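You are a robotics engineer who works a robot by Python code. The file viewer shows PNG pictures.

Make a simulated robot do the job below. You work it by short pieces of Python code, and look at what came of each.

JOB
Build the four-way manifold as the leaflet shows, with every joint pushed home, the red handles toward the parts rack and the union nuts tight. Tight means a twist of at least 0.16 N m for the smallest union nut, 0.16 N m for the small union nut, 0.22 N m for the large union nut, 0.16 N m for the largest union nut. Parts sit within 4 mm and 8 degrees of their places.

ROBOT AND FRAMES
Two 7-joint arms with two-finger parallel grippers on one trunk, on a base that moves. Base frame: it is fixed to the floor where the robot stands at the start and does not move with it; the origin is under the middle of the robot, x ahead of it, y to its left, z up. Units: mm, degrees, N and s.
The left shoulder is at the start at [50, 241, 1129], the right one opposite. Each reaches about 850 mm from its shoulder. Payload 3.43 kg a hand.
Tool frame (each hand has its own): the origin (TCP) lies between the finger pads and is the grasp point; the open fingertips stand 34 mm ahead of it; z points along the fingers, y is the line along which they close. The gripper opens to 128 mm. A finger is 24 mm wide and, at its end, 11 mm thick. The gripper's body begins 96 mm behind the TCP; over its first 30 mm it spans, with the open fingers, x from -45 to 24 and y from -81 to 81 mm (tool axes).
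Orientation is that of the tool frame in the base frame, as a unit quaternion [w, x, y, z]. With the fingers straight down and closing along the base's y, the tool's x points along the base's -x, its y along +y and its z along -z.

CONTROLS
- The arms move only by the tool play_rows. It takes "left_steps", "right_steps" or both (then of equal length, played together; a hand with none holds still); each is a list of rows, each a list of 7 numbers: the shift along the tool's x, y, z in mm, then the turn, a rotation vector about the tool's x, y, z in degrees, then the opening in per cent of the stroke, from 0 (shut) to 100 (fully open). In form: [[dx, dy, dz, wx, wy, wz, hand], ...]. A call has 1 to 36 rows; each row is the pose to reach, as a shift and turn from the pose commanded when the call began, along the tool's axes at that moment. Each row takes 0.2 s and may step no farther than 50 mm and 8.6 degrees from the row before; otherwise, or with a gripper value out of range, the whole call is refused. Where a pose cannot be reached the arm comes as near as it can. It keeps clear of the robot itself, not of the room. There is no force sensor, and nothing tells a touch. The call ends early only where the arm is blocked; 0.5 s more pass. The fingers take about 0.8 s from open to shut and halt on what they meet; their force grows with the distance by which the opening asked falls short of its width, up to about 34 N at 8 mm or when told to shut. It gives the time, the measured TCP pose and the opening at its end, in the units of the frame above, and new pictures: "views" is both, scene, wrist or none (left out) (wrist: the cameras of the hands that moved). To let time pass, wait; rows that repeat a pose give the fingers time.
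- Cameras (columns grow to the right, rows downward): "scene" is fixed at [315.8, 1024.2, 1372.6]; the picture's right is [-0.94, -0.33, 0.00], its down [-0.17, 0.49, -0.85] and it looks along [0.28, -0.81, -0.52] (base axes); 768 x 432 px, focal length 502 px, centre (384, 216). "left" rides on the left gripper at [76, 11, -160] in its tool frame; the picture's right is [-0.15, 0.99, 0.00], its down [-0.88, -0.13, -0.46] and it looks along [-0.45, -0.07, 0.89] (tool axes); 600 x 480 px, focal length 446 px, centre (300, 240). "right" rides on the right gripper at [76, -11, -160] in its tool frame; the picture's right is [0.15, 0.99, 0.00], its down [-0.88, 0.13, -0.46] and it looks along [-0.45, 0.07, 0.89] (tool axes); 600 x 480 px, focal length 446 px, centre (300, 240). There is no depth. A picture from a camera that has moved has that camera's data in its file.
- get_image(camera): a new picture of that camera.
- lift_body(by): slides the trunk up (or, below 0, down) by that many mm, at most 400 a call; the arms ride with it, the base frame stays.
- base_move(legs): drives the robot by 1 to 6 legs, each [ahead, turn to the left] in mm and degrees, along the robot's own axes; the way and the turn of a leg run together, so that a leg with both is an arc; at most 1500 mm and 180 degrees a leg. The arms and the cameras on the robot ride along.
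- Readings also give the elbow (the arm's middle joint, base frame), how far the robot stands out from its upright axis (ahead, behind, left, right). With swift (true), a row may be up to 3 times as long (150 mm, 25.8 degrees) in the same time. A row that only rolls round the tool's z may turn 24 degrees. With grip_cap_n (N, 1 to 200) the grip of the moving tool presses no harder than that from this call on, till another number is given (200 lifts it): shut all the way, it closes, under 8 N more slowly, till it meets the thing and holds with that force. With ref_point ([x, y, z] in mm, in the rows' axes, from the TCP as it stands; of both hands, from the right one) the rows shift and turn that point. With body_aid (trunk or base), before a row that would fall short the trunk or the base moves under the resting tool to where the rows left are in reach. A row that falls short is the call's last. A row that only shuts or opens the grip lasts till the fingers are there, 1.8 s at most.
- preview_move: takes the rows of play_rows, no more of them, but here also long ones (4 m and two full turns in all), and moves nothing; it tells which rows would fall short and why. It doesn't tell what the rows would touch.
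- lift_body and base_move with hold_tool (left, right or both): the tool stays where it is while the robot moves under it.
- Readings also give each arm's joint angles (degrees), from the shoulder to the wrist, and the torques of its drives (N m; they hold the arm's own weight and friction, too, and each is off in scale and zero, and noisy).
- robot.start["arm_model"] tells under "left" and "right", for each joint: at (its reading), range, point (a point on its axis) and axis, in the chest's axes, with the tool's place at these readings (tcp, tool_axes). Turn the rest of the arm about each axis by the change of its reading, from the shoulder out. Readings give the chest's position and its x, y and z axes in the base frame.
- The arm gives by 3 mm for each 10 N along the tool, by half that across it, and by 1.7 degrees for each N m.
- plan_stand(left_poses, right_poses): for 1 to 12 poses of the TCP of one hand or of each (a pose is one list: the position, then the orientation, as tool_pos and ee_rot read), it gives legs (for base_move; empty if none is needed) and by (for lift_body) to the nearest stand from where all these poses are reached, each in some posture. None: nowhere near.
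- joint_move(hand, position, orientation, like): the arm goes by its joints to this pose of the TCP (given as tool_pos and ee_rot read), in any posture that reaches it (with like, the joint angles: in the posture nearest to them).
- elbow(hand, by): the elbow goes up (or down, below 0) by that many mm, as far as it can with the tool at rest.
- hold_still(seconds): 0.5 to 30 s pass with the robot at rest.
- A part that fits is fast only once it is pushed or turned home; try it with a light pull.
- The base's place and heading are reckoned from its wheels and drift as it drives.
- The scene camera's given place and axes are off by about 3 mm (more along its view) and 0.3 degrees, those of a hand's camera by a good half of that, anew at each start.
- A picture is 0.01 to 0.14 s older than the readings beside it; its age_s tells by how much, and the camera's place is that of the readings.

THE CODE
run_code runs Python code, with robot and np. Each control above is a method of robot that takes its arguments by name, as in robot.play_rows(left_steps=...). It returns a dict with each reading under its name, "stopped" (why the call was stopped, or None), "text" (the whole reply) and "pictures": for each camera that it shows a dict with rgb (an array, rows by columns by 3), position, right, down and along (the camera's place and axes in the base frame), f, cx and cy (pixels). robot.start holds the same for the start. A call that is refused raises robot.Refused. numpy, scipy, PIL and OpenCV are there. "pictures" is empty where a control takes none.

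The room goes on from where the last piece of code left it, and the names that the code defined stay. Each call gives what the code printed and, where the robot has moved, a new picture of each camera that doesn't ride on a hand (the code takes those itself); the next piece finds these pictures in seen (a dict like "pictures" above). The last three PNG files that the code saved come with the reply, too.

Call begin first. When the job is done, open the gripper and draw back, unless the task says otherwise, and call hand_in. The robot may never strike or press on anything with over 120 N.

Request:
begin()

```text
The code runs in /workdir/runs/start0.
clock: 0.0
left_tool_pos: [291.8, 329.9, 1123.4]
left_ee_rot: [0.001, -0.001, 1.0, 0.0]
left_grip_width: 128.1
left_joint angles: [5.6, 121.4, 26.3, 118.6, -46.7, 99.1, -141.7]
left_joint torques: [4.83, 7.13, 4.45, -3.95, 0.13, 0.07, 0.06]
left_elbow: [51.7, 499.8, 1299.1]
right_tool_pos: [372.8, 15.9, 1107.6]
right_ee_rot: [0.0, -0.001, 1.0, 0.0]
right_grip_width: 127.9
right_joint angles: [116.0, 9.2, -80.5, 88.4, -64.0, 103.2, -95.5]
right_joint torques: [12.12, 1.9, 5.27, -1.79, 0.03, 0.01, -0.02]
right_elbow: [326.2, -270.1, 1266.9]
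trunk travel left (down, up): [-300.0, 101.0]
robot x, y, heading: [1.8, -0.8, 0.0]
stands out: [417.0, 280.0, 576.0, 329.0]
chest position: [-0.0, 0.8, 1128.6]
chest axes: [[1.0, 0.0, 0.0], [0.0, 1.0, 0.0], [0.0, 0.0, 1.0]]
at 0 s; pictures: scene
```

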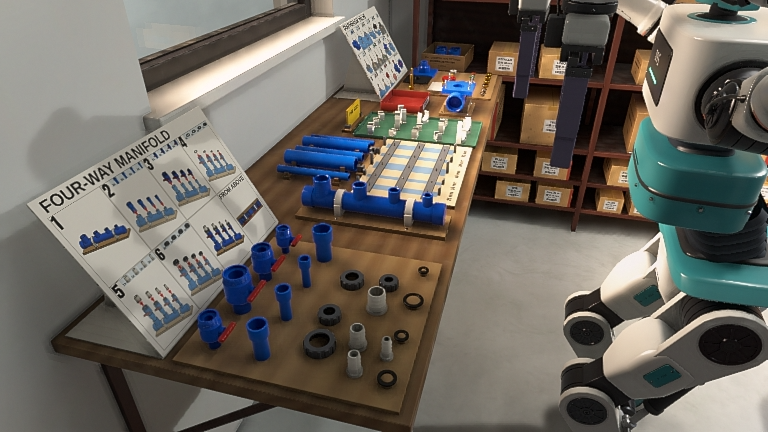

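```python
from PIL import Image
import json
print(robot.start.keys())
print(robot.start['text'] if 'text' in robot.start else '')
print(json.dumps(robot.start['arm_model'],default=str))
for c in ['left','right','scene']:
    r=robot.get_image(camera=c)
    p=r['pictures'][c]
    print(c,{k:v for k,v in p.items() if k!='rgb'})
    im=Image.fromarray(p['rgb'])
    if c=='scene': im=im.resize((1536,864),Image.LANCZOS)
    im.save(c+'.png')
print(r['text'])
```

```text
dict_keys(['stopped', 'text', 'clock', 'left_tool_pos', 'left_ee_rot', 'left_grip_width', 'left_joint angles', 'left_joint torques', 'left_elbow', 'right_tool_pos', 'right_ee_rot', 'right_grip_width', 'right_joint angles', 'right_joint torques', 'right_elbow', 'trunk travel left (down, up)', 'robot x, y, heading', 'stands out', 'chest position', 'chest axes', 'pictures', 'arm_model'])
clock: 0.0
left_tool_pos: [291.8, 329.9, 1123.4]
left_ee_rot: [0.001, -0.001, 1.0, 0.0]
left_grip_width: 128.1
left_joint angles: [5.6, 121.4, 26.3, 118.6, -46.7, 99.1, -141.7]
left_joint torques: [4.83, 7.13, 4.45, -3.95, 0.13, 0.07, 0.06]
left_elbow: [51.7, 499.8, 1299.1]
right_tool_pos: [372.8, 15.9, 1107.6]
right_ee_rot: [0.0, -0.001, 1.0, 0.0]
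right_grip_width: 127.9
right_joint angles: [116.0, 9.2, -80.5, 88.4, -64.0, 103.2, -95.5]
right_joint torques: [12.12, 1.9, 5.27, -1.79, 0.03, 0.01, -0.02]
right_elbow: [326.2, -270.1, 1266.9]
trunk travel left (down, up): [-300.0, 101.0]
robot x, y, heading: [1.8, -0.8, 0.0]
stands out: [417.0, 280.0, 576.0, 329.0]
chest position: [-0.0, 0.8, 1128.6]
chest axes: [[1.0, 0.0, 0.0], [0.0, 1.0, 0.0], [0.0, 0.0, 1.0]]
{"left": {"at": [5.59, 121.44, 26.28, 118.62, -46.67, 99.1, -141.74], "range": [[-66.0, 170.0], [-23.0, 147.0], [-147.0, 147.0], [2.0, 144.0], [-164.0, 164.0], [-115.0, 115.0], [-172.0, 172.0]], "point": [[50.0, 176.7, 0.0], [50.0, 241.1, 0.0], [45.3, 320.5, 48.3], [51.4, 501.0, 170.2], [133.1, 455.1, 198.9], [291.3, 330.4, 231.2], [291.3, 330.4, 176.2]], "axis": [[0.0, -1.0, 0.0], [0.9952, 0.0, 0.0975], [0.0508, -0.8532, -0.5191], [0.5152, 0.4676, -0.7182], [-0.7754, 0.6114, -0.1582], [0.6192, 0.7853, 0.0], [-0.0001, 0.0001, 1.0]], "slides": [false, false, false, false, false, false, false], "tcp": [291.3, 330.4, -4.8], "tool_axes": [[-1.0, -0.0001, -0.0001], [-0.0001, 1.0, -0.0001], [0.0001, -0.0001, -1.0]]}, "right": {"at": [116.01, 9.17, -80.53, 88.37, -63.98, 103.24, -95.53], "range": [[-66.0, 170.0], [-23.0, 147.0], [-147.0, 147.0], [2.0, 144.0], [-164.0, 164.0], [-115.0, 115.0], [-172.0, 172.0]], "point": [[50.0, -176.8, 0.0], [50.0, -241.2, 0.0], [132.5, -256.0, 40.3], [326.4, -271.1, 138.5], [353.2, -181.8, 169.1], [372.4, 15.8, 215.8], [372.4, 15.8, 160.8]], "axis": [[0.0, -1.0, 0.0], [0.4385, 0.0, -0.8987], [0.8872, -0.1594, 0.4329], [-0.4561, -0.1625, 0.875], [0.0943, 0.9688, 0.2291], [-0.9953, 0.0968, 0.0004], [-0.0004, 0.0001, -1.0]], "slides": [false, false, false, false, false, false, false], "tcp": [372.3, 15.8, -20.2], "tool_axes": [[-1.0, 0.0004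, 0.0004], [0.0004, 1.0, 0.0001], [-0.0004, 0.0001, -1.0]]}}
left {'position': array([ 216. ,  342.4, 1284. ]), 'right': array([ 1.468e-01,  9.891e-01, -3.000e-04]), 'down': array([ 0.8801, -0.1305,  0.4564]), 'along': array([ 0.4515, -0.0672, -0.8898]), 'f': 446.1, 'cx': 300.0, 'cy': 240.0, 'age_s': 0.027}
right {'position': array([ 295.6,    4. , 1267.2]), 'right': array([-1.463e-01,  9.893e-01, -2.000e-04]), 'down': array([0.8808, 0.1304, 0.4551]), 'along': array([ 0.4504,  0.0665, -0.8904]), 'f': 446.1, 'cx': 300.0, 'cy': 240.0, 'age_s': 0.041}
scene {'position': array([ 315.8, 1024.2, 1372.6]), 'right': array([-0.9437, -0.3309,  0.    ]), 'down': array([-0.1725,  0.4919, -0.8534]), 'along': array([ 0.2824, -0.8053, -0.5212]), 'f': 502.2, 'cx': 384.0, 'cy': 216.0, 'age_s': 0.024}
taken
at 0 s; pictures: left.png, right.png, scene.png
```

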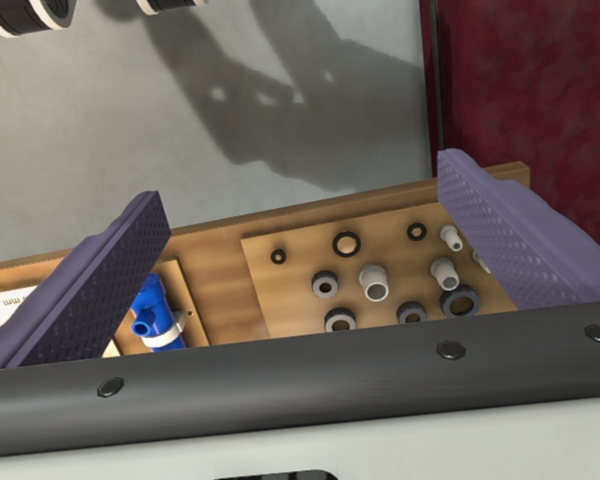

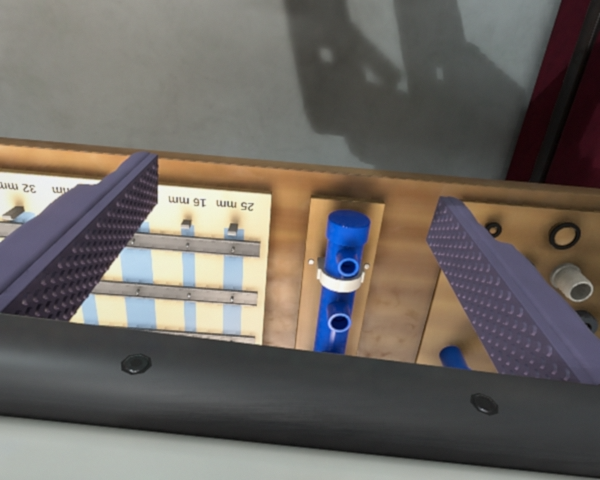

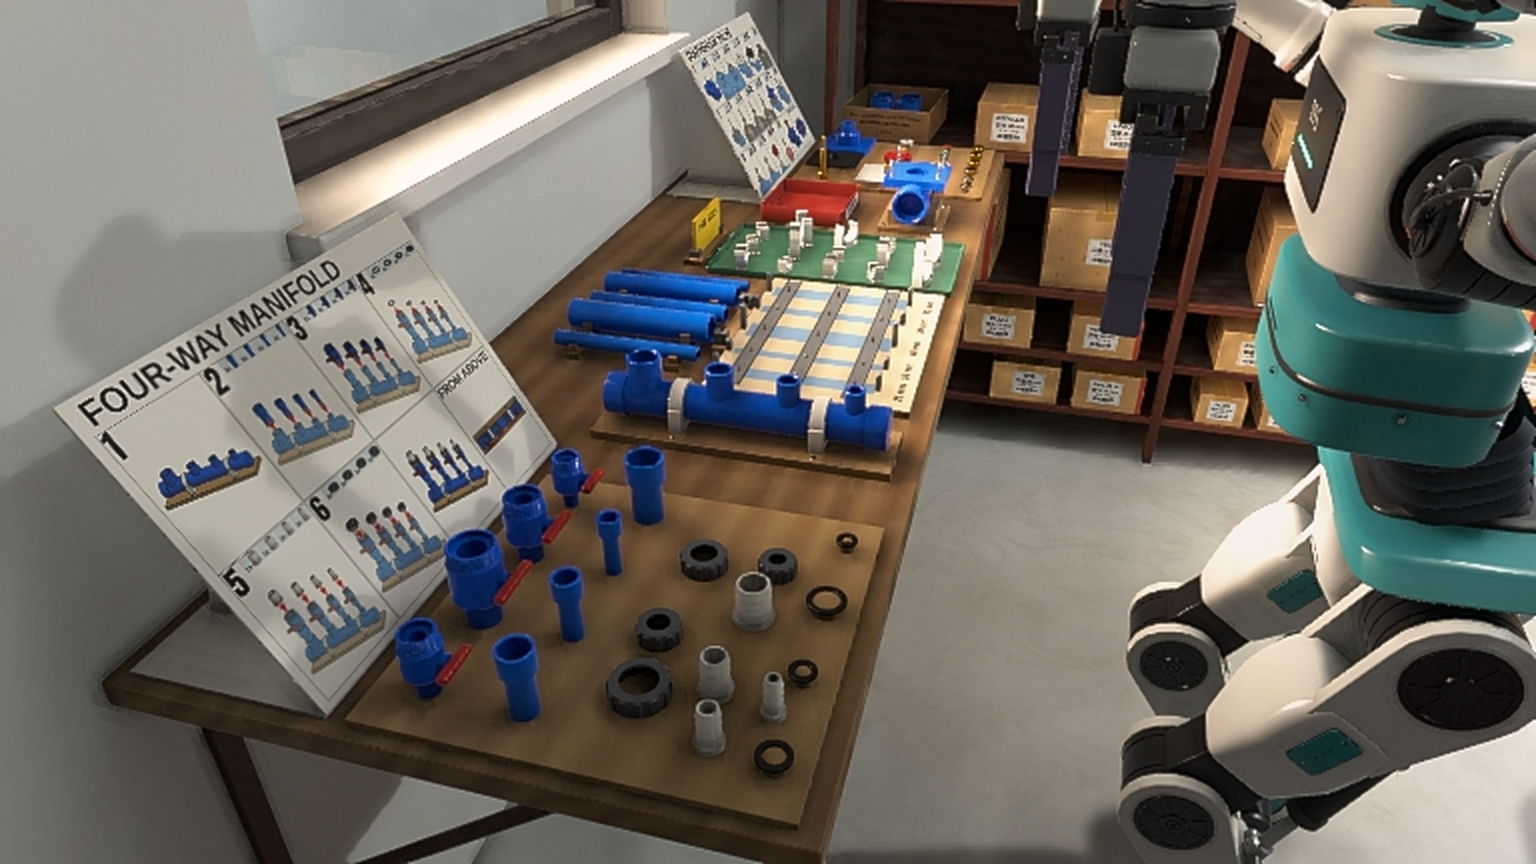

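```python
import time, cv2
from scipy.spatial.transform import Rotation as R
def ray(p,u,v):
    d=np.array(p['along'])+np.array(p['right'])*(u-p['cx'])/p['f']+np.array(p['down'])*(v-p['cy'])/p['f']
    return np.array(p['position'],float), d/np.linalg.norm(d)
def onz(p,u,v,z):
    o,d=ray(p,u,v); return o+d*(z-o[2])/d[2]
def proj(p,X):
    X=np.asarray(X,float)-np.array(p['position']); z=X@np.array(p['along'])
    return np.stack([p['cx']+p['f']*(X@np.array(p['right']))/z, p['cy']+p['f']*(X@np.array(p['down']))/z],-1)
def tri(obs):
    A=np.zeros((3,3));b=np.zeros(3)
    for p,u,v in obs:
        o,d=ray(p,u,v); M=np.eye(3)-np.outer(d,d); A+=M;b+=M@o
    X=np.linalg.solve(A,b)
    return X,[np.round(proj(p,X)-[u,v],1) for p,u,v in obs]
def pic(c):
    return robot.get_image(camera=c)['pictures'][c]
L0=pic('left');R0=pic('right');S0=pic('scene')
np.set_printoptions(precision=2,suppress=True,linewidth=160)
print(tri([(S0,423.5,271),(L0,278,256),(R0,492,229)]))
print(tri([(S0,413.5,301),(L0,346,243),(R0,564,235)]))
print(tri([(S0,427.5,195),(R0,349,267)]))
```

```text
(array([496.19, 271.22, 775.1 ]), [array([1.4, 1.2]), array([-0.2,  2. ]), array([-0. ,  0.9])])
(array([490.12, 361.26, 775.54]), [array([1.3, 1.1]), array([-0.2,  2.2]), array([0.1, 0.3])])
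(array([539.26,  94.22, 842.56]), [array([1.2, 0.8]), array([-0.5,  2.9])])
at 0 s; pictures: none, as the robot has not moved
```

```python
for n,(u,v) in dict(lBL=(164,357),lBR=(278,222),tabFL=(411,431),tabBL=(52,343),matFL=(400,412),matFR=(441,264),matBL=(173,359),v1=(214,346),v2=(242,311),v3=(265,278),v4=(285,253),r1=(262,357),r2=(286,318),r3=(306,285),r4=(324,259),hb=(296,217),hf=(445,237)).items():
    print(n,onz(S0,u,v,768))
o,d=ray(S0,27,204)
for t in (600,650,700,750,800): print(o+d*t)
im=Image.fromarray(S0['rgb']).crop((0,90,320,370)).resize((1280,1120),Image.BICUBIC); im.save('a.png')
```

```text
lBL [830.26 609.19 768.  ]
lBR [861.39 194.11 768.  ]
tabFL [423.42 606.5  768.  ]
tabBL [1023.46  645.08  768.  ]
matFL [446.74 582.67 768.  ]
matFR [475.08 225.94 768.  ]
matBL [814.05 607.89 768.  ]
v1 [769.75 563.12 768.  ]
v2 [773.35 476.24 768.  ]
v3 [783.53 381.38 768.  ]
v4 [787.54 295.64 768.  ]
r1 [683.92 557.87 768.  ]
r2 [691.44 466.36 768.  ]
r3 [699.58 374.27 768.  ]
r4 [702.79 287.97 768.  ]
hb [833.13 161.25 768.  ]
hf [490.12 128.6  768.  ]
[ 783.9   739.72 1127.74]
[ 822.9   716.02 1107.33]
[ 861.91  692.31 1086.92]
[ 900.92  668.6  1066.52]
[ 939.93  644.9  1046.11]
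at 0 s; pictures: a.png
```

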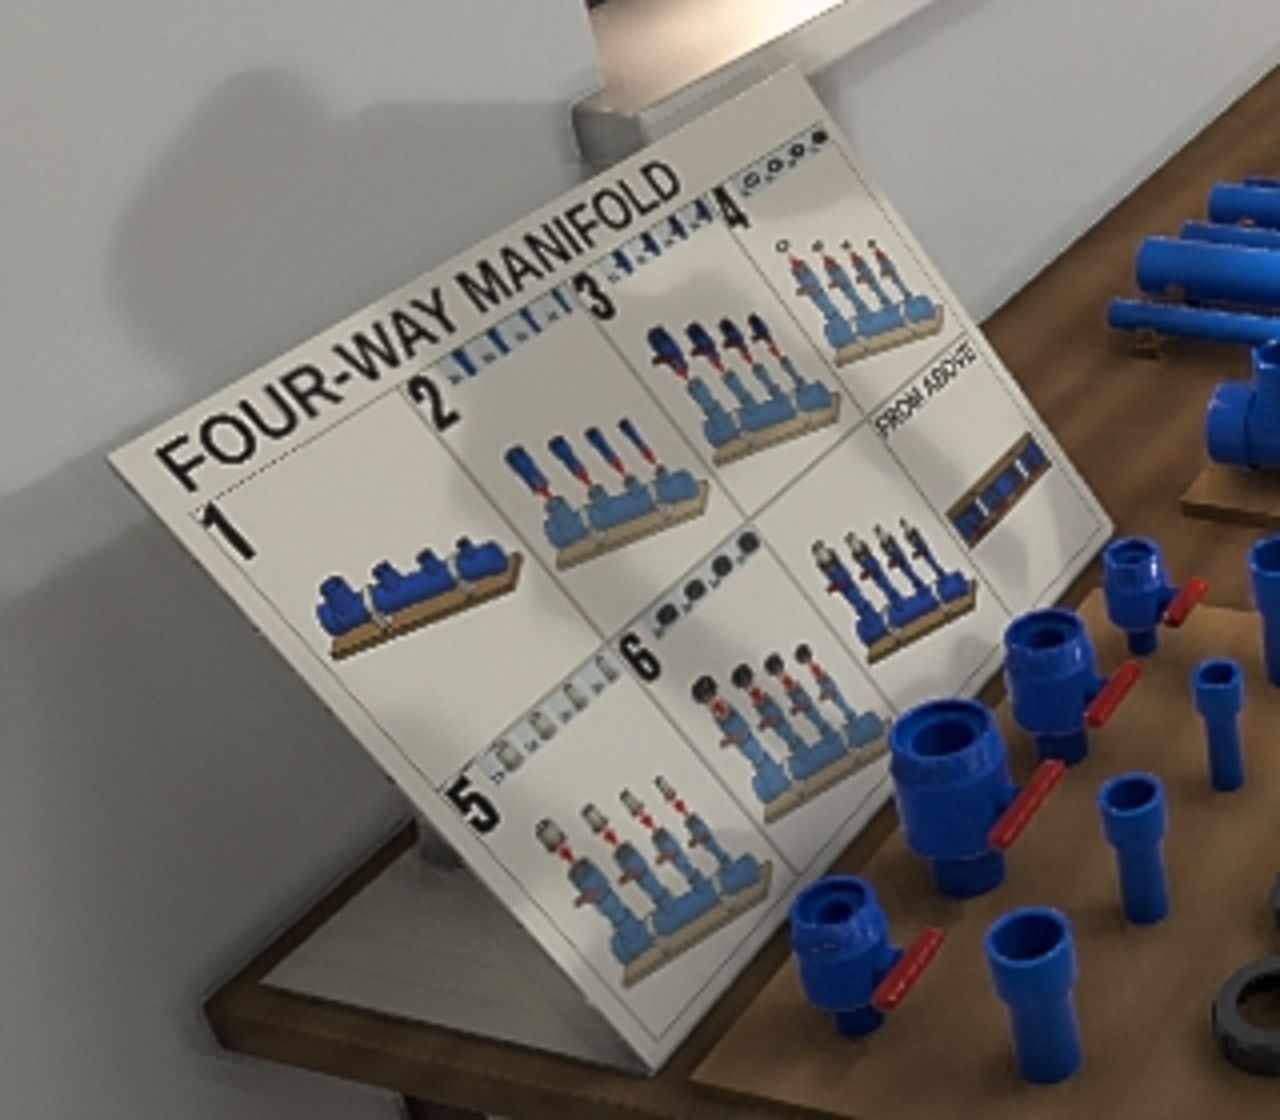

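```python
def q2R(q): return R.from_quat([q[1],q[2],q[3],q[0]])
def R2q(r):
    q=r.as_quat(); return [float(q[3]),float(q[0]),float(q[1]),float(q[2])]
DOWN=q2R([0,0,1,0])
def ori(yaw=0,tilt=0,roll=0):
    # tool down, rolled about own axis (roll, ccw from above), tilted forward (fingers toward +x), then yawed
    return R.from_euler('z',yaw,degrees=True)*R.from_euler('y',-tilt,degrees=True)*R.from_euler('z',roll,degrees=True)*DOWN
ST={'last':robot.start}
cmd={}; grip={'left':100,'right':100}
def sync(r,h=None):
    for hh in ([h] if h else ['left','right']):
        cmd[hh]=(np.array(r[hh+'_tool_pos'],float),q2R(r[hh+'_ee_rot']))
sync(robot.start)
def rel(h,p,r,g):
    p0,r0=cmd[h]
    return list(map(float,r0.inv().apply(np.array(p,float)-p0)))+list(map(float,(r0.inv()*r).as_rotvec(degrees=True)))+[float(g)]
def path(h,p,r,step=35,astep=7,frm=None):
    p0,r0=frm or cmd[h]
    p=np.array(p,float); rv=(r0.inv()*r).as_rotvec(degrees=True)
    n=int(max(1,np.ceil(np.linalg.norm(p-p0)/step),np.ceil(np.linalg.norm(rv)/astep)))
    return [(p0+(p-p0)*k/n, r0*R.from_rotvec(rv*k/n,degrees=True)) for k in range(1,n+1)]
def play(h,poses,g=None,**kw):
    if g is None: g=grip[h]
    r=None
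    for i in range(0,len(poses),36):
        ch=poses[i:i+36]
        r=robot.play_rows(**{h+'_steps':[rel(h,p,q,g) for p,q in ch]},**kw)
        ST['last']=r; grip[h]=g
        if r['stopped']:
            print('STOPPED',r['stopped']); sync(r,h); raise RuntimeError('stopped: '+str(r['stopped']))
        cmd[h]=(np.array(ch[-1][0],float),ch[-1][1])
    return r
def err(h,r=None):
    r=r or ST['last']
    return np.array(r[h+'_tool_pos'])-cmd[h][0], (q2R(r[h+'_ee_rot'])*cmd[h][1].inv()).as_rotvec(degrees=True)
def move(h,p=None,r=None,g=None,step=35,astep=7,**kw):
    if p is None: p=cmd[h][0]
    if r is None: r=cmd[h][1]
    return play(h,path(h,p,r,step,astep),g,**kw)
def prev(h,p,r):
    return robot.preview_move(**{h+'_steps':[rel(h,p,r,grip[h])]})['text']
def status(h):
    r=ST['last']; e=err(h)
    print(h,'pos',r[h+'_tool_pos'],'err',e[0],e[1],'w',r[h+'_grip_width'],'q',r[h+'_joint angles'],'tq',r[h+'_joint torques'],'elb',r[h+'_elbow'])
def save(p,name,crop=None,s=1,rot=False):
    im=Image.fromarray(p['rgb'])
    if crop: im=im.crop(crop)
    if s!=1: im=im.resize((int(im.width*s),int(im.height*s)),Image.BICUBIC)
    if rot: im=im.rotate(180)
    im.save(name)
print(prev('left',[760,400,1030],ori(0,45)))
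print(robot.plan_stand(left_poses=[[790,100,1050,0,0,1,0],[540,95,900,0,0,1,0],[770,563,850,0,0,1,0],[490,540,810,0,0,1,0],[496,271,810,0,0,1,0]])['text'])
```

```text
every row is in reach
legs: [[0.0, 14.0], [309.2, 0.0], [0.0, -14.0]]
by: 100.0
at 0 s; pictures: scene
```

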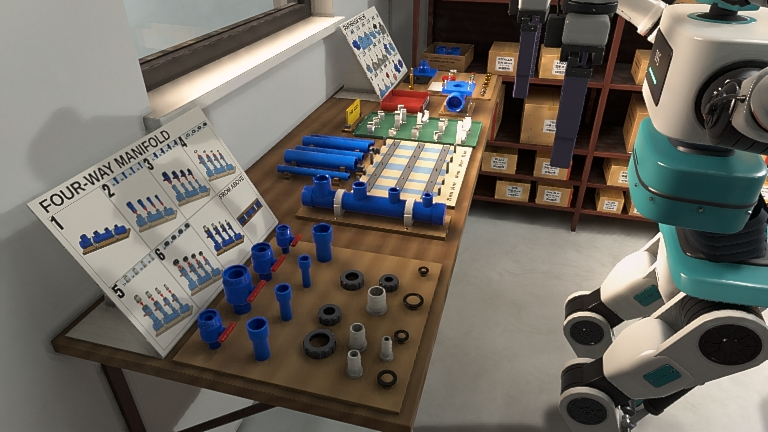

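```python
move('left',[600,390,1100],ori(0,40))
move('left',[760,400,1030],ori(0,45))
status('left')
L1=pic('left'); save(L1,'a.png',s=2,rot=True)
```

```text
left pos [758.8, 399.7, 1030.8] err [-1.2 -0.3  0.8] [-0.19  0.23 -0.45] w 128.1 q [-66.1, 144.6, 47.9, 49.1, -61.9, 38.8, -173.3] tq [16.98, 2.05, 4.07, -3.53, 0.02, -0.76, 0.13] elb [290.3, 409.3, 1224.0]
at 4 s; pictures: scene, a.png
```

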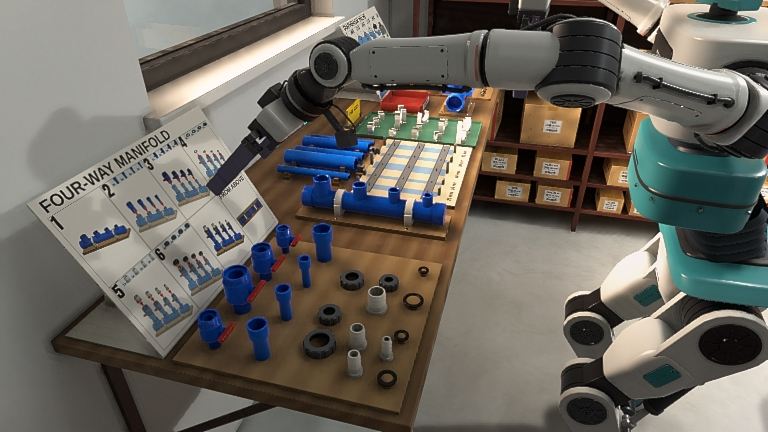

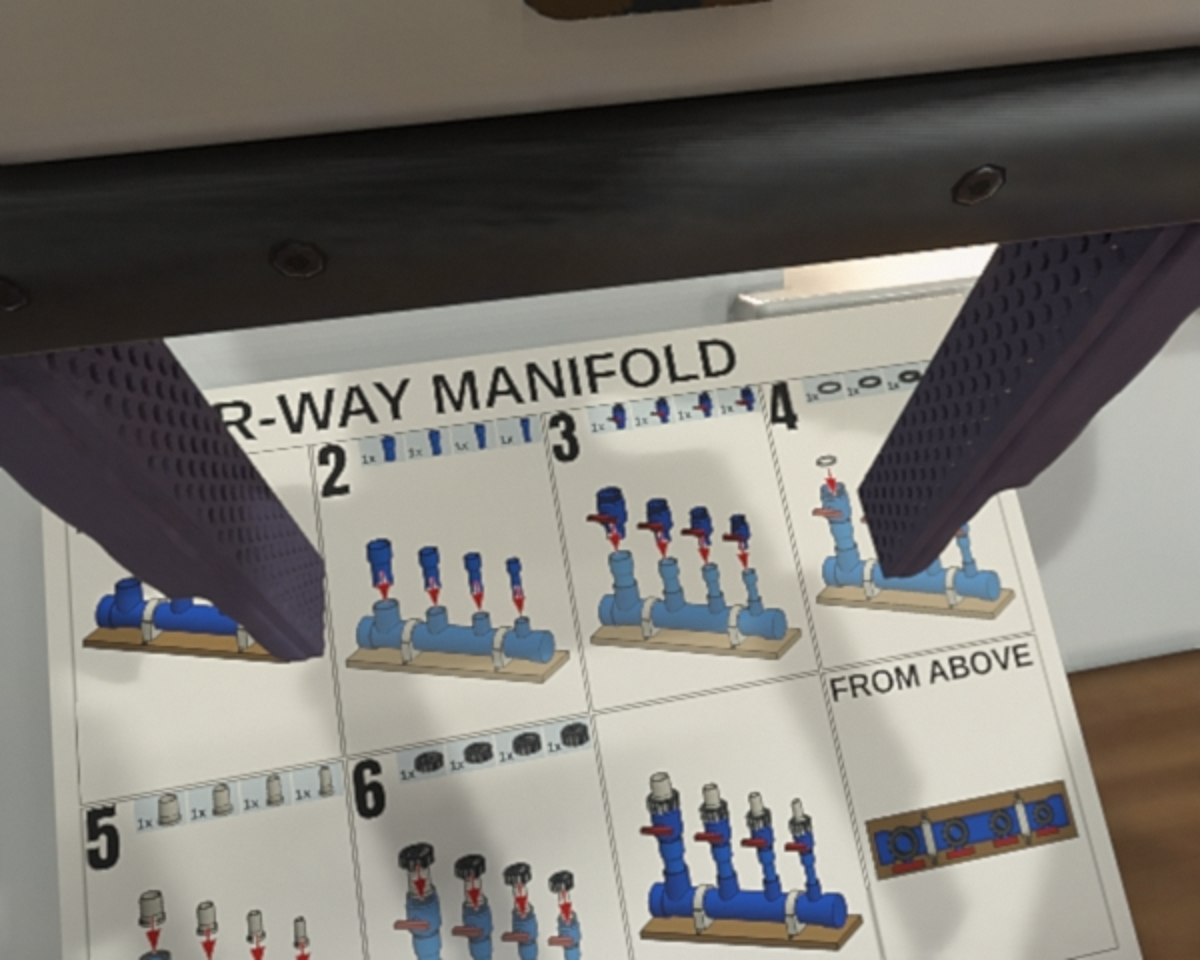

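```python
move('left',[770,370,960],ori(0,40))
status('left')
L2=pic('left'); save(L2,'a.png',s=2,rot=True)
save(L2,'b.png',crop=(0,0,400,260),s=3.5,rot=True)
```

```text
left pos [762.3, 392.3, 1012.7] err [-7.7 22.3 52.7] [ 0.11 -3.69  0.04] w 128.1 q [-66.5, 146.6, 44.2, 49.4, -59.9, 37.0, -171.6] tq [17.29, 2.0, 4.37, -3.67, 0.07, -0.63, 0.11] elb [301.1, 400.4, 1221.2]
at 4 s; pictures: scene, a.png, b.png
```

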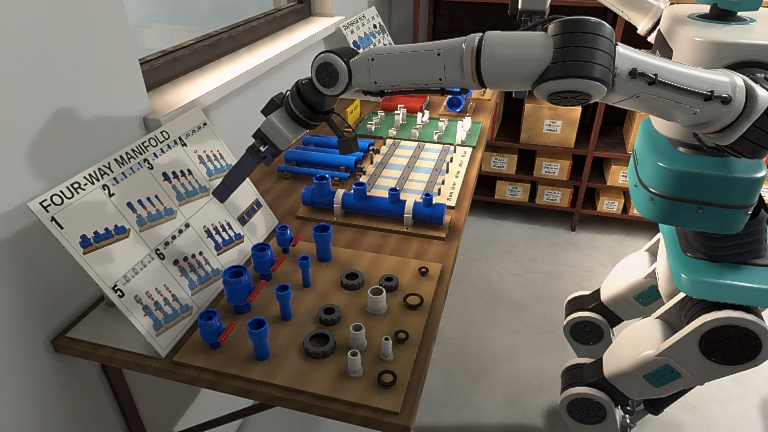

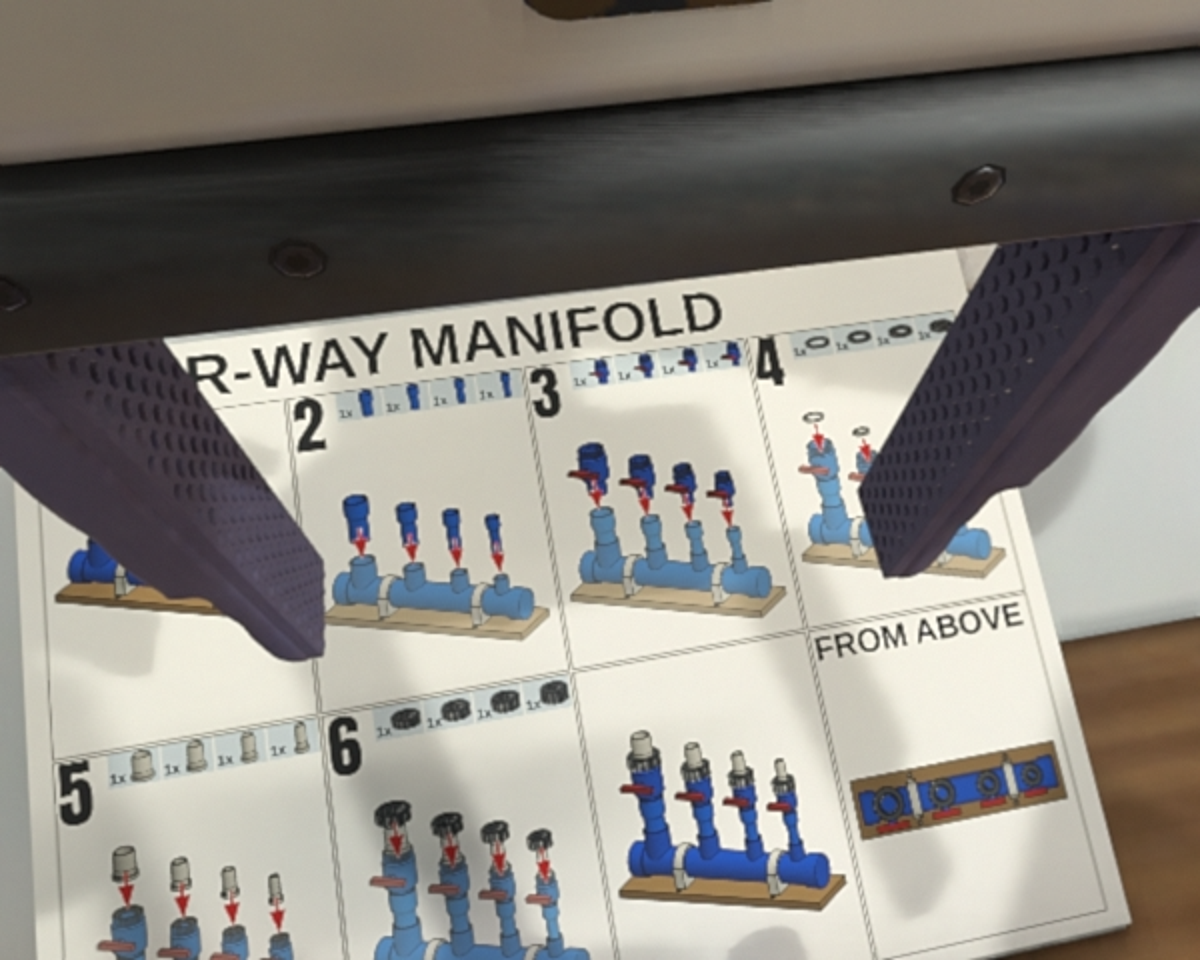

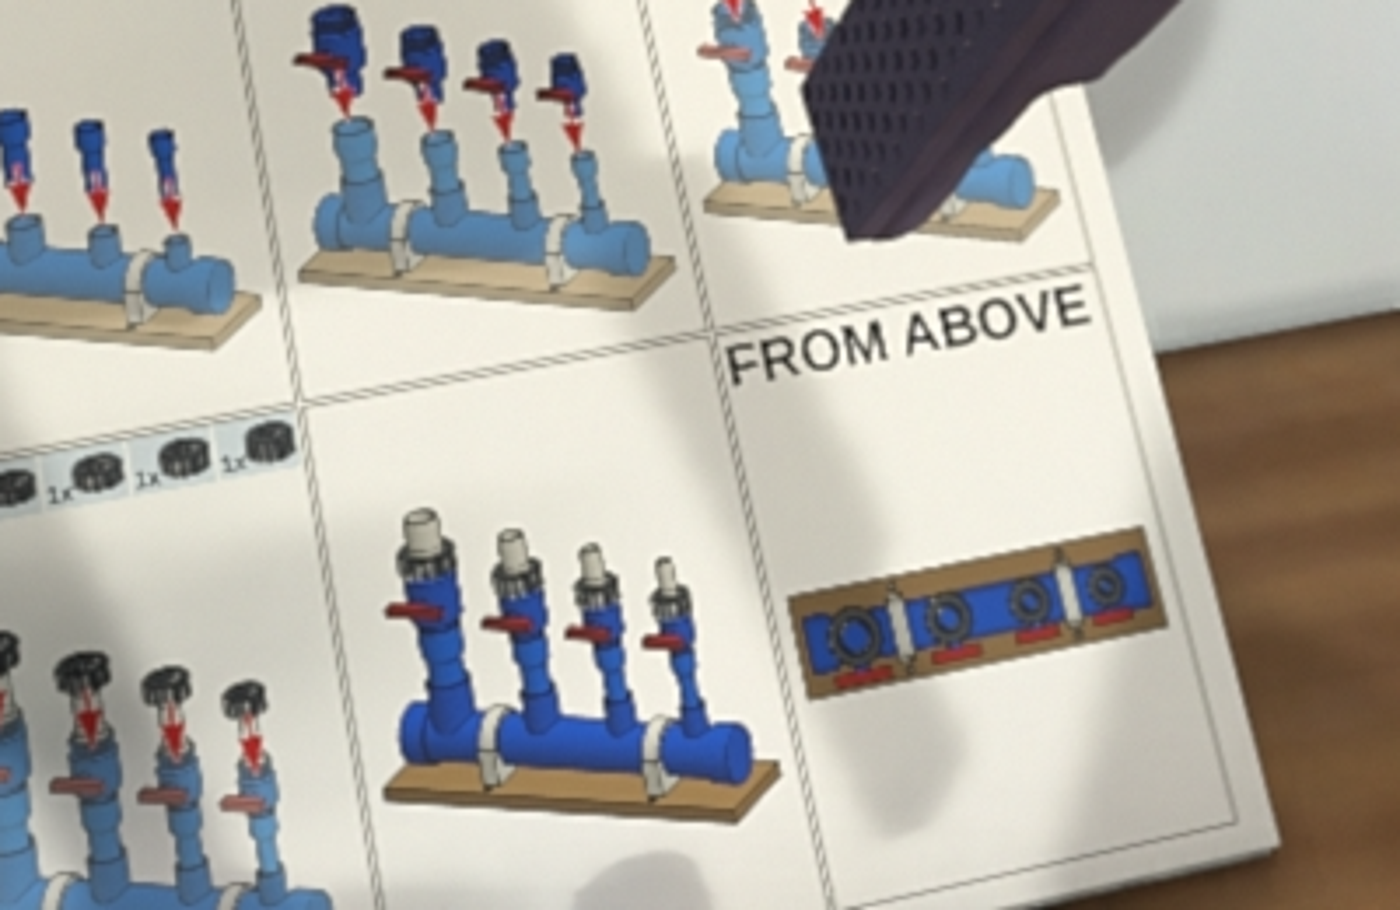

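```python
print(ST['last']['text'])
sync(ST['last'])
AM=robot.start['arm_model']
def fk(h,q,full=False):
    m=AM[h]; Rt=np.eye(3); t=np.zeros(3); pts=[];axs=[]
    for i in range(7):
        a=np.array(m['axis'][i]);a=a/np.linalg.norm(a); p=np.array(m['point'][i])
        pts.append(Rt@p+t); axs.append(Rt@a)
        Ri=R.from_rotvec(a*np.radians(q[i]-m['at'][i])).as_matrix()
        t=Rt@(p-Ri@p)+t; Rt=Rt@Ri
    P=Rt@np.array(m['tcp'])+t; Rr=Rt@np.array(m['tool_axes']).T
    return (P,Rr,np.array(pts),np.array(axs)) if full else (P,Rr)
r=ST['last']; P,Rr=fk('left',r['left_joint angles']); print(P+r['chest position'],r['left_tool_pos'],R2q(R.from_matrix(Rr)),r['left_ee_rot'])
from scipy.optimize import least_squares
def ik(h,p,rot,chest,q0,w=0.02,margin=3,chR=np.eye(3)):
    rg=np.array(AM[h]['range']); lo=rg[:,0]+margin; hi=rg[:,1]-margin
    pl=chR.T@(np.array(p,float)-chest); Rl=chR.T@rot.as_matrix()
    def f(q):
        P,Rr=fk(h,q)
        return np.r_[P-pl, 5*R.from_matrix(Rr@Rl.T).as_rotvec(degrees=True), w*(q-q0)]
    s=least_squares(f,np.clip(q0,lo+.1,hi-.1),bounds=(lo,hi))
    return s.x,np.linalg.norm(s.fun[:6])
ch=np.array(r['chest position'])
for q0 in ([60,40,0,80,0,60,0],[60,60,-40,80,60,80,0],[60,60,40,80,-60,80,0],[116,9,-80,88,-64,103,-95]):
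    for h,p in (('left',[520,350,1000]),):
        q,e=ik(h,p,ori(),ch,np.array(q0,float)); print(q,e,fk(h,q,True)[2][3]+ch)
```

```text
clock: 4.5
left_tool_pos: [762.3, 392.3, 1012.7]
left_ee_rot: [0.372, 0.0, 0.928, 0.001]
left_grip_width: 128.1
left_joint angles: [-66.5, 146.6, 44.2, 49.4, -59.9, 37.0, -171.6]
left_joint torques: [17.29, 2.0, 4.37, -3.67, 0.07, -0.63, 0.11]
left_elbow: [301.1, 400.4, 1221.2]
left hand out of reach, approached as far as the arm can: row 1 (row 1: joint 1, 2, 7 at its end (1 is at the shoulder); short by 7.0 mm and 1.0 degrees)
right_tool_pos: [372.7, 16.0, 1107.8]
right_ee_rot: [0.0, -0.001, 1.0, 0.0]
right_grip_width: 127.9
right_joint angles: [116.1, 9.2, -80.5, 88.2, -63.9, 103.3, -95.6]
right_joint torques: [12.61, 1.7, 5.32, -1.83, 0.08, -0.07, 0.02]
right_elbow: [326.2, -270.1, 1266.9]
left joints allow a turn about the tool's z of: [0.0, -340.0]
trunk travel left (down, up): [-300.0, 101.0]
robot x, y, heading: [1.8, -0.8, 0.0]
stands out: [794.0, 280.0, 473.0, 329.0]
chest position: [-0.6, -0.7, 1127.4]
chest axes: [[1.0, 0.0, 0.0002], [0.0, 1.0, -0.0002], [-0.0002, 0.0002, 1.0]]
[ 760.61  391.36 1011.62] [762.3, 392.3, 1012.7] [0.3722265953527039, -0.0014874200293515144, 0.9281390688611235, 0.0017372816114776613] [0.372, 0.0, 0.928, 0.001]
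[  87.37   49.51  -65.3    79.31  -96.24  111.94 -151.79] 0.023081283580703684 [ 264.7   464.37 1125.95]
[ 89.46 -20.    68.08  74.23  96.54 112.   127.04] 15.199467075504067 [ 347.13  151.79 1132.14]
[  87.28   49.49  -65.16   79.31  -96.32  112.   -151.79] 0.030492150729736208 [ 264.78  464.29 1125.66]
[ 104.75   51.66  -92.74   79.3   -82.6   100.37 -151.91] 0.007536651151359459 [ 250.77  471.17 1179.49]
at 4 s; pictures: none, as the robot has not moved
```

```python
def chk(r,h):
    t=r['text']
    if r['stopped'] or 'out of reach' in t or 'short by' in t or 'blocked' in t:
        print('PROBLEM:',r['stopped'],[l for l in t.split('\n') if ('reach' in l or 'short' in l or 'block' in l)])
        sync(r,h); raise RuntimeError('move failed')
def play(h,poses,g=None,**kw):
    if g is None: g=grip[h]
    r=None
    for i in range(0,len(poses),36):
        ch=poses[i:i+36]
        r=robot.play_rows(**{h+'_steps':[rel(h,p,q,g) for p,q in ch]},**kw)
        ST['last']=r; grip[h]=g
        chk(r,h)
        cmd[h]=(np.array(ch[-1][0],float),ch[-1][1])
    return r
def jmove(h,p,r,like=None):
    kw={} if like is None else {'like':[float(x) for x in like]}
    rr=robot.joint_move(hand=h,position=[float(x) for x in p],orientation=R2q(r),**kw)
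    ST['last']=rr; chk(rr,h); cmd[h]=(np.array(p,float),r); return rr
move('left',[600,390,1100],ori(0,35))
status('left')
def ony(p,u,v,y):
    o,d=ray(p,u,v); return o+d*(y-o[1])/d[1]
for n,(u,v) in dict(chest=(643,90),teal=(630,170),teal2=(634,205),low=(660,245),wheelL=(560,400),wheelR=(563,325)).items():
    print(n,[ony(S0,u,v,y) for y in (-200,0,80,200)])
```

```text
left pos [598.4, 390.1, 1098.0] err [-1.6  0.1 -2. ] [-0.   -0.17  0.  ] w 128.1 q [-31.6, 130.2, 33.3, 87.7, -69.7, 53.6, -156.5] tq [11.32, 6.68, 6.16, -3.97, 0.01, -0.41, 0.03] elb [173.0, 471.4, 1296.8]
chest [array([ 136.5 , -200.  , 1030.65]), array([ 165.79,    0.  , 1086.51]), array([ 177.51,   80.  , 1108.86]), array([ 195.09,  200.  , 1142.38])]
teal [array([ 117.42, -200.  ,  836.91]), array([149.83,   0.  , 924.43]), array([162.79,  80.  , 959.43]), array([ 182.24,  200.  , 1011.94])]
teal2 [array([  86.63, -200.  ,  745.39]), array([124.07,   0.  , 847.86]), array([139.05,  80.  , 888.84]), array([161.51, 200.  , 950.33])]
low [array([   1.43, -200.  ,  644.17]), array([ 52.79,   0.  , 763.18]), array([ 73.34,  80.  , 810.78]), array([104.15, 200.  , 882.18])]
wheelL [array([ 131.55, -200.  ,   -4.96]), array([161.65,   0.  , 220.09]), array([173.69,  80.  , 310.11]), array([191.76, 200.  , 445.15])]
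wheelR [array([ 178.75, -200.  ,  313.41]), array([201.14,   0.  , 486.45]), array([210.1 ,  80.  , 555.67]), array([223.53, 200.  , 659.49])]
at 6 s; pictures: scene
```

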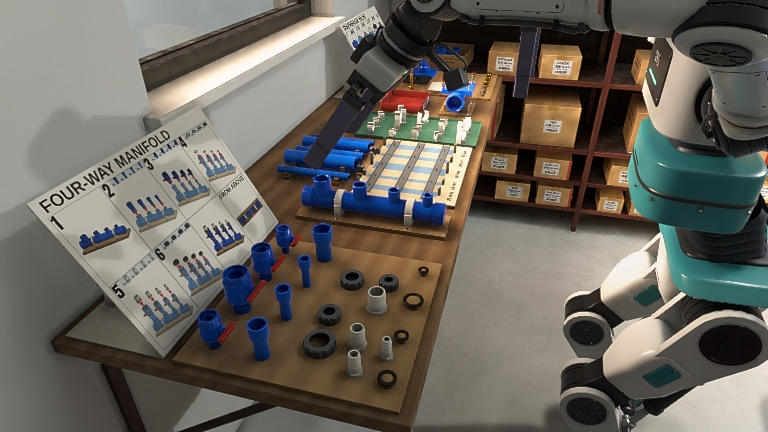

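```python
tg={'o4hi':[790,115,1075],'o4lo':[790,115,900],'o1hi':[540,94,1060],'o1lo':[540,94,890],'v1':[770,563,840],'v4':[788,296,840],'s1':[496,271,805],'s4':[480,540,805]}
for dx,dy in ((250,100),(250,60),(220,80)):
    print(dx,dy)
    for n,p in tg.items():
        q,e=ik('left',p,ori(90),np.array([dx,dy,1228.]),np.array([90,50,-70,80,-90,100,-60.]))
        print('  ',n,q.round(),round(e,1),(fk('left',q,True)[2][3]+[dx,dy,1228]).round())
```

```text
250 100
   o4hi [ 93.   5. -78.  61. -94. 102. -34.] 0.0 [ 610.  347. 1248.]
   o4lo [  76.    5.  -84.   60. -105.   87.  -35.] 0.0 [ 602.  349. 1155.]
   o1hi [ 94.  12. -80. 117. -82.  98.  17.] 0.0 [ 607.  384. 1251.]
   o1lo [  63.   13.  -87.  116. -115.   99.   10.] 0.0 [ 574.  391. 1090.]
   v1 [ 66.  55. -80.  63. -98.  76. -82.] 0.0 [ 480.  583. 1153.]
   v4 [  69.   31.  -83.   73. -106.   81.  -47.] 0.0 [ 558.  483. 1129.]
   s1 [  46.   50.  -90.  133. -133.   85.   -5.] 0.0 [ 455.  566. 1080.]
   s4 [  61.   98. -106.  123. -115.   52.  -57.] 0.0 [ 278.  651. 1234.]
250 60
   o4hi [ 92.  12. -77.  67. -93. 103. -35.] 0.0 [ 607.  344. 1245.]
   o4lo [  75.   12.  -83.   66. -105.   88.  -36.] 0.0 [ 598.  346. 1153.]
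   o1hi [ 94.  19. -79. 123. -80.  98.  15.] 0.0 [ 598.  385. 1250.]
   o1lo [  62.   21.  -86.  122. -115.   98.    8.] 0.0 [ 564.  392. 1091.]
   v1 [ 66.  55. -79.  55. -96.  75. -90.] 0.0 [ 480.  543. 1153.]
   v4 [  68.   36.  -83.   74. -106.   80.  -51.] 0.0 [ 546.  465. 1133.]
   s1 [  47.   59.  -91.  135. -133.   80.  -10.] 0.0 [ 429.  557. 1107.]
   s4 [  63.  100. -107.  117. -108.   50.  -67.] 0.0 [ 265.  610. 1239.]
220 80
   o4hi [ 93.   4. -78.  52. -95. 102. -42.] 0.0 [ 580.  321. 1251.]
   o4lo [  77.    4.  -83.   51. -104.   86.  -43.] 0.0 [ 573.  322. 1160.]
   o1hi [ 92.  16. -79. 116. -83. 100.  10.] 0.0 [ 573.  388. 1244.]
   o1lo [  65.   17.  -86.  114. -114.   97.    4.] 0.0 [ 544.  393. 1100.]
   v1 [ 68.  47. -79.  47. -97.  77. -91.] 0.0 [ 479.  536. 1149.]
   v4 [  70.   28.  -83.   63. -105.   80.  -55.] 0.0 [ 536.  450. 1133.]
   s1 [  49.   53.  -89.  129. -129.   82.  -11.] 0.0 [ 423.  557. 1097.]
   s4 [  62.   95. -103.  116. -109.   53.  -63.] 0.0 [ 262.  632. 1227.]
at 6 s; pictures: none, as the robot has not moved
```

```python
move('left',[400,350,1120],ori(0,0))
status('left')
ch=np.array(ST['last']['chest position'])
q,e=ik('left',[380,330,1120],ori(90),ch,np.array([100,50,-80,110,-80,90,-40.])); print(q,e)
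jmove('left',[380,330,1120],ori(90),like=q)
status('left')
r=robot.lift_body(by=95); ST['last']=r; sync(r); print(r['text'])
```

```text
left pos [397.6, 349.8, 1118.4] err [-2.4 -0.2 -1.6] [ 0.   -0.46  0.11] w 128.1 q [-16.2, 129.6, 32.6, 98.9, -51.1, 93.3, -152.6] tq [8.46, 7.18, 5.11, -3.87, 0.25, 0.18, 0.04] elb [122.3, 470.8, 1322.8]
[ 133.56   62.57 -101.36  102.91  -63.65  112.    -46.48] 0.0126362865279959
left pos [380.7, 330.2, 1119.7] err [ 0.7  0.2 -0.3] [-0.08  0.08 -0.16] w 128.1 q [138.6, 62.0, -107.7, 103.0, -62.1, 109.7, -47.8] tq [8.67, -6.29, 5.6, -2.36, 0.22, -0.01, 0.08] elb [161.5, 506.3, 1245.6]
clock: 15.2
left_tool_pos: [381.3, 329.7, 1213.8]
left_ee_rot: [-0.001, -0.706, 0.708, 0.0]
left_grip_width: 128.1
left_joint angles: [138.5, 62.0, -107.6, 103.0, -62.1, 109.8, -47.8]
left_joint torques: [9.69, -6.28, 5.69, -2.61, 0.29, 0.14, 0.03]
left_elbow: [161.3, 506.4, 1338.8]
right_tool_pos: [372.4, 16.7, 1203.3]
right_ee_rot: [-0.001, -0.001, 1.0, 0.0]
right_grip_width: 127.9
right_joint angles: [116.1, 9.1, -80.4, 88.1, -63.9, 103.4, -95.6]
right_joint torques: [12.31, 1.43, 6.37, -2.5, 0.15, 0.03, -0.06]
right_elbow: [329.3, -271.8, 1359.9]
trunk travel left (down, up): [-395.0, 6.0]
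robot x, y, heading: [1.8, -0.8, 0.0]
stands out: [461.0, 280.0, 573.0, 328.0]
chest position: [1.1, 0.9, 1222.9]
chest axes: [[1.0, 0.0, -0.0002], [0.0, 1.0, -0.0001], [0.0002, 0.0001, 1.0]]
at 15 s; pictures: scene
```

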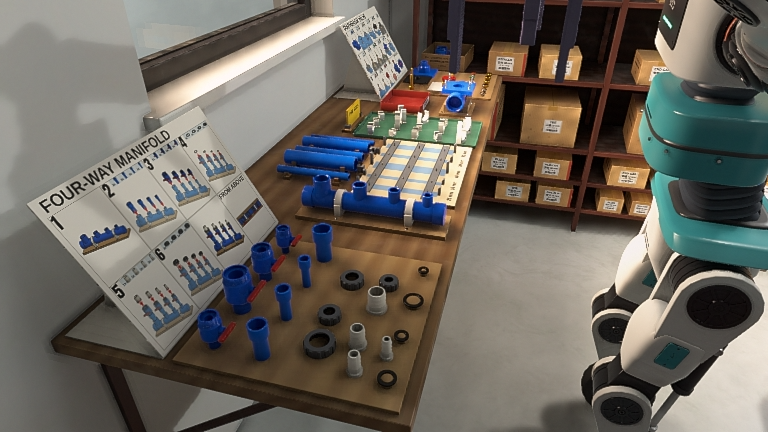

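```python
r=robot.base_move(legs=[[0,30],[140,0],[0,-30],[120,0]]); ST['last']=r; sync(r); print(r['text'])
```

```text
clock: 20.8
left_tool_pos: [622.9, 391.1, 1214.9]
left_ee_rot: [-0.001, -0.699, 0.715, -0.001]
left_grip_width: 128.1
left_joint angles: [138.4, 62.0, -107.4, 103.0, -62.1, 109.9, -47.7]
left_joint torques: [9.34, -5.54, 5.37, -2.66, 0.15, 0.05, 0.08]
left_elbow: [408.7, 571.4, 1339.2]
right_tool_pos: [610.9, 78.0, 1204.0]
right_ee_rot: [0.0, 0.007, 1.0, 0.0]
right_grip_width: 127.9
right_joint angles: [116.1, 9.1, -80.4, 88.1, -63.9, 103.5, -95.6]
right_joint torques: [12.27, 3.06, 5.53, -1.57, 0.1, -0.04, 0.02]
right_elbow: [558.8, -205.6, 1360.3]
trunk travel left (down, up): [-393.0, 8.0]
robot x, y, heading: [237.2, 66.5, -0.9]
stands out: [460.0, 280.0, 573.0, 329.0]
chest position: [238.3, 66.9, 1221.6]
chest axes: [[0.9999, -0.0151, 0.0004], [0.0151, 0.9999, 0.0], [-0.0004, 0.0, 1.0]]
at 21 s; pictures: scene
```

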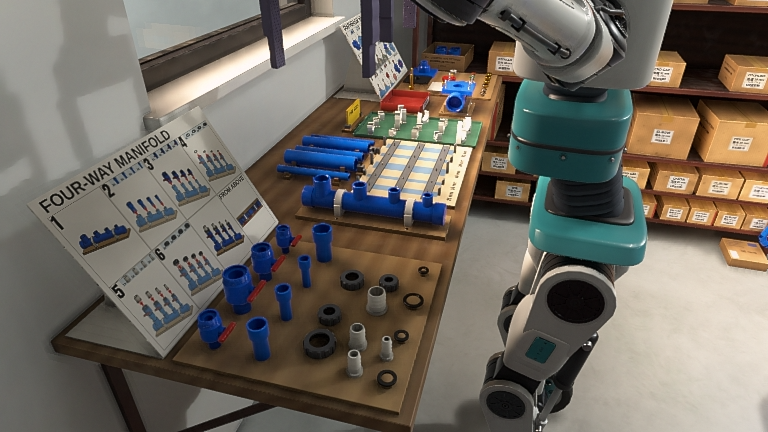

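```python
def shot(h):
    r=robot.get_image(camera=h); p=dict(r['pictures'][h]); 
    l=ST['last']; p['tp']=np.array(l[h+'_tool_pos']); p['tq']=list(l[h+'_ee_rot']); p['h']=h; p['w']=l[h+'_grip_width']; p['q']=l[h+'_joint angles']; p['cmd']=cmd[h]
    return p
SV={}
move('left',[620,420,1000],ori(90)); status('left'); SV['a']=shot('left')
move('left',[620,420,1000],ori(180)); status('left'); SV['b']=shot('left')
save(SV['a'],'a.png',s=2); save(SV['b'],'b.png',s=2)
print({k:v for k,v in SV['b'].items() if k!='rgb'})
```

```text
left pos [622.5, 420.8, 997.1] err [ 2.5  0.8 -2.9] [ 0.08  0.08 -0.16] w 128.1 q [115.8, 75.7, -117.5, 117.7, -85.5, 85.3, -49.0] tq [8.93, -3.46, 6.39, -0.64, 0.1, 0.12, 0.11] elb [385.4, 602.6, 1260.2]
left pos [619.7, 420.2, 999.3] err [-0.3  0.2 -0.7] [-0.    0.    0.23] w 128.1 q [120.5, 75.8, -121.0, 118.1, -84.2, 85.6, 41.2] tq [8.01, -4.73, 6.1, -0.98, 0.18, 0.14, 0.11] elb [382.6, 602.0, 1257.3]
{'position': array([ 696.5,  409.9, 1160.1]), 'right': array([-0.14, -0.99,  0.  ]), 'down': array([-0.88,  0.13,  0.46]), 'along': array([-0.45,  0.06, -0.89]), 'f': 446.1, 'cx': 300.0, 'cy': 240.0, 'age_s': 0.024, 'tp': array([619.7, 420.2, 999.3]), 'tq': [0.0, 1.0, 0.002, 0.0], 'h': 'left', 'w': 128.1, 'q': [120.5, 75.8, -121.0, 118.1, -84.2, 85.6, 41.2], 'cmd': (array([ 620.,  420., 1000.]), Rotation.from_matrix(array([[ 1.,  0.,  0.],
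                            [ 0., -1.,  0.],
                            [ 0., -0., -1.]])))}
at 26 s; pictures: scene, a.png, b.png
```

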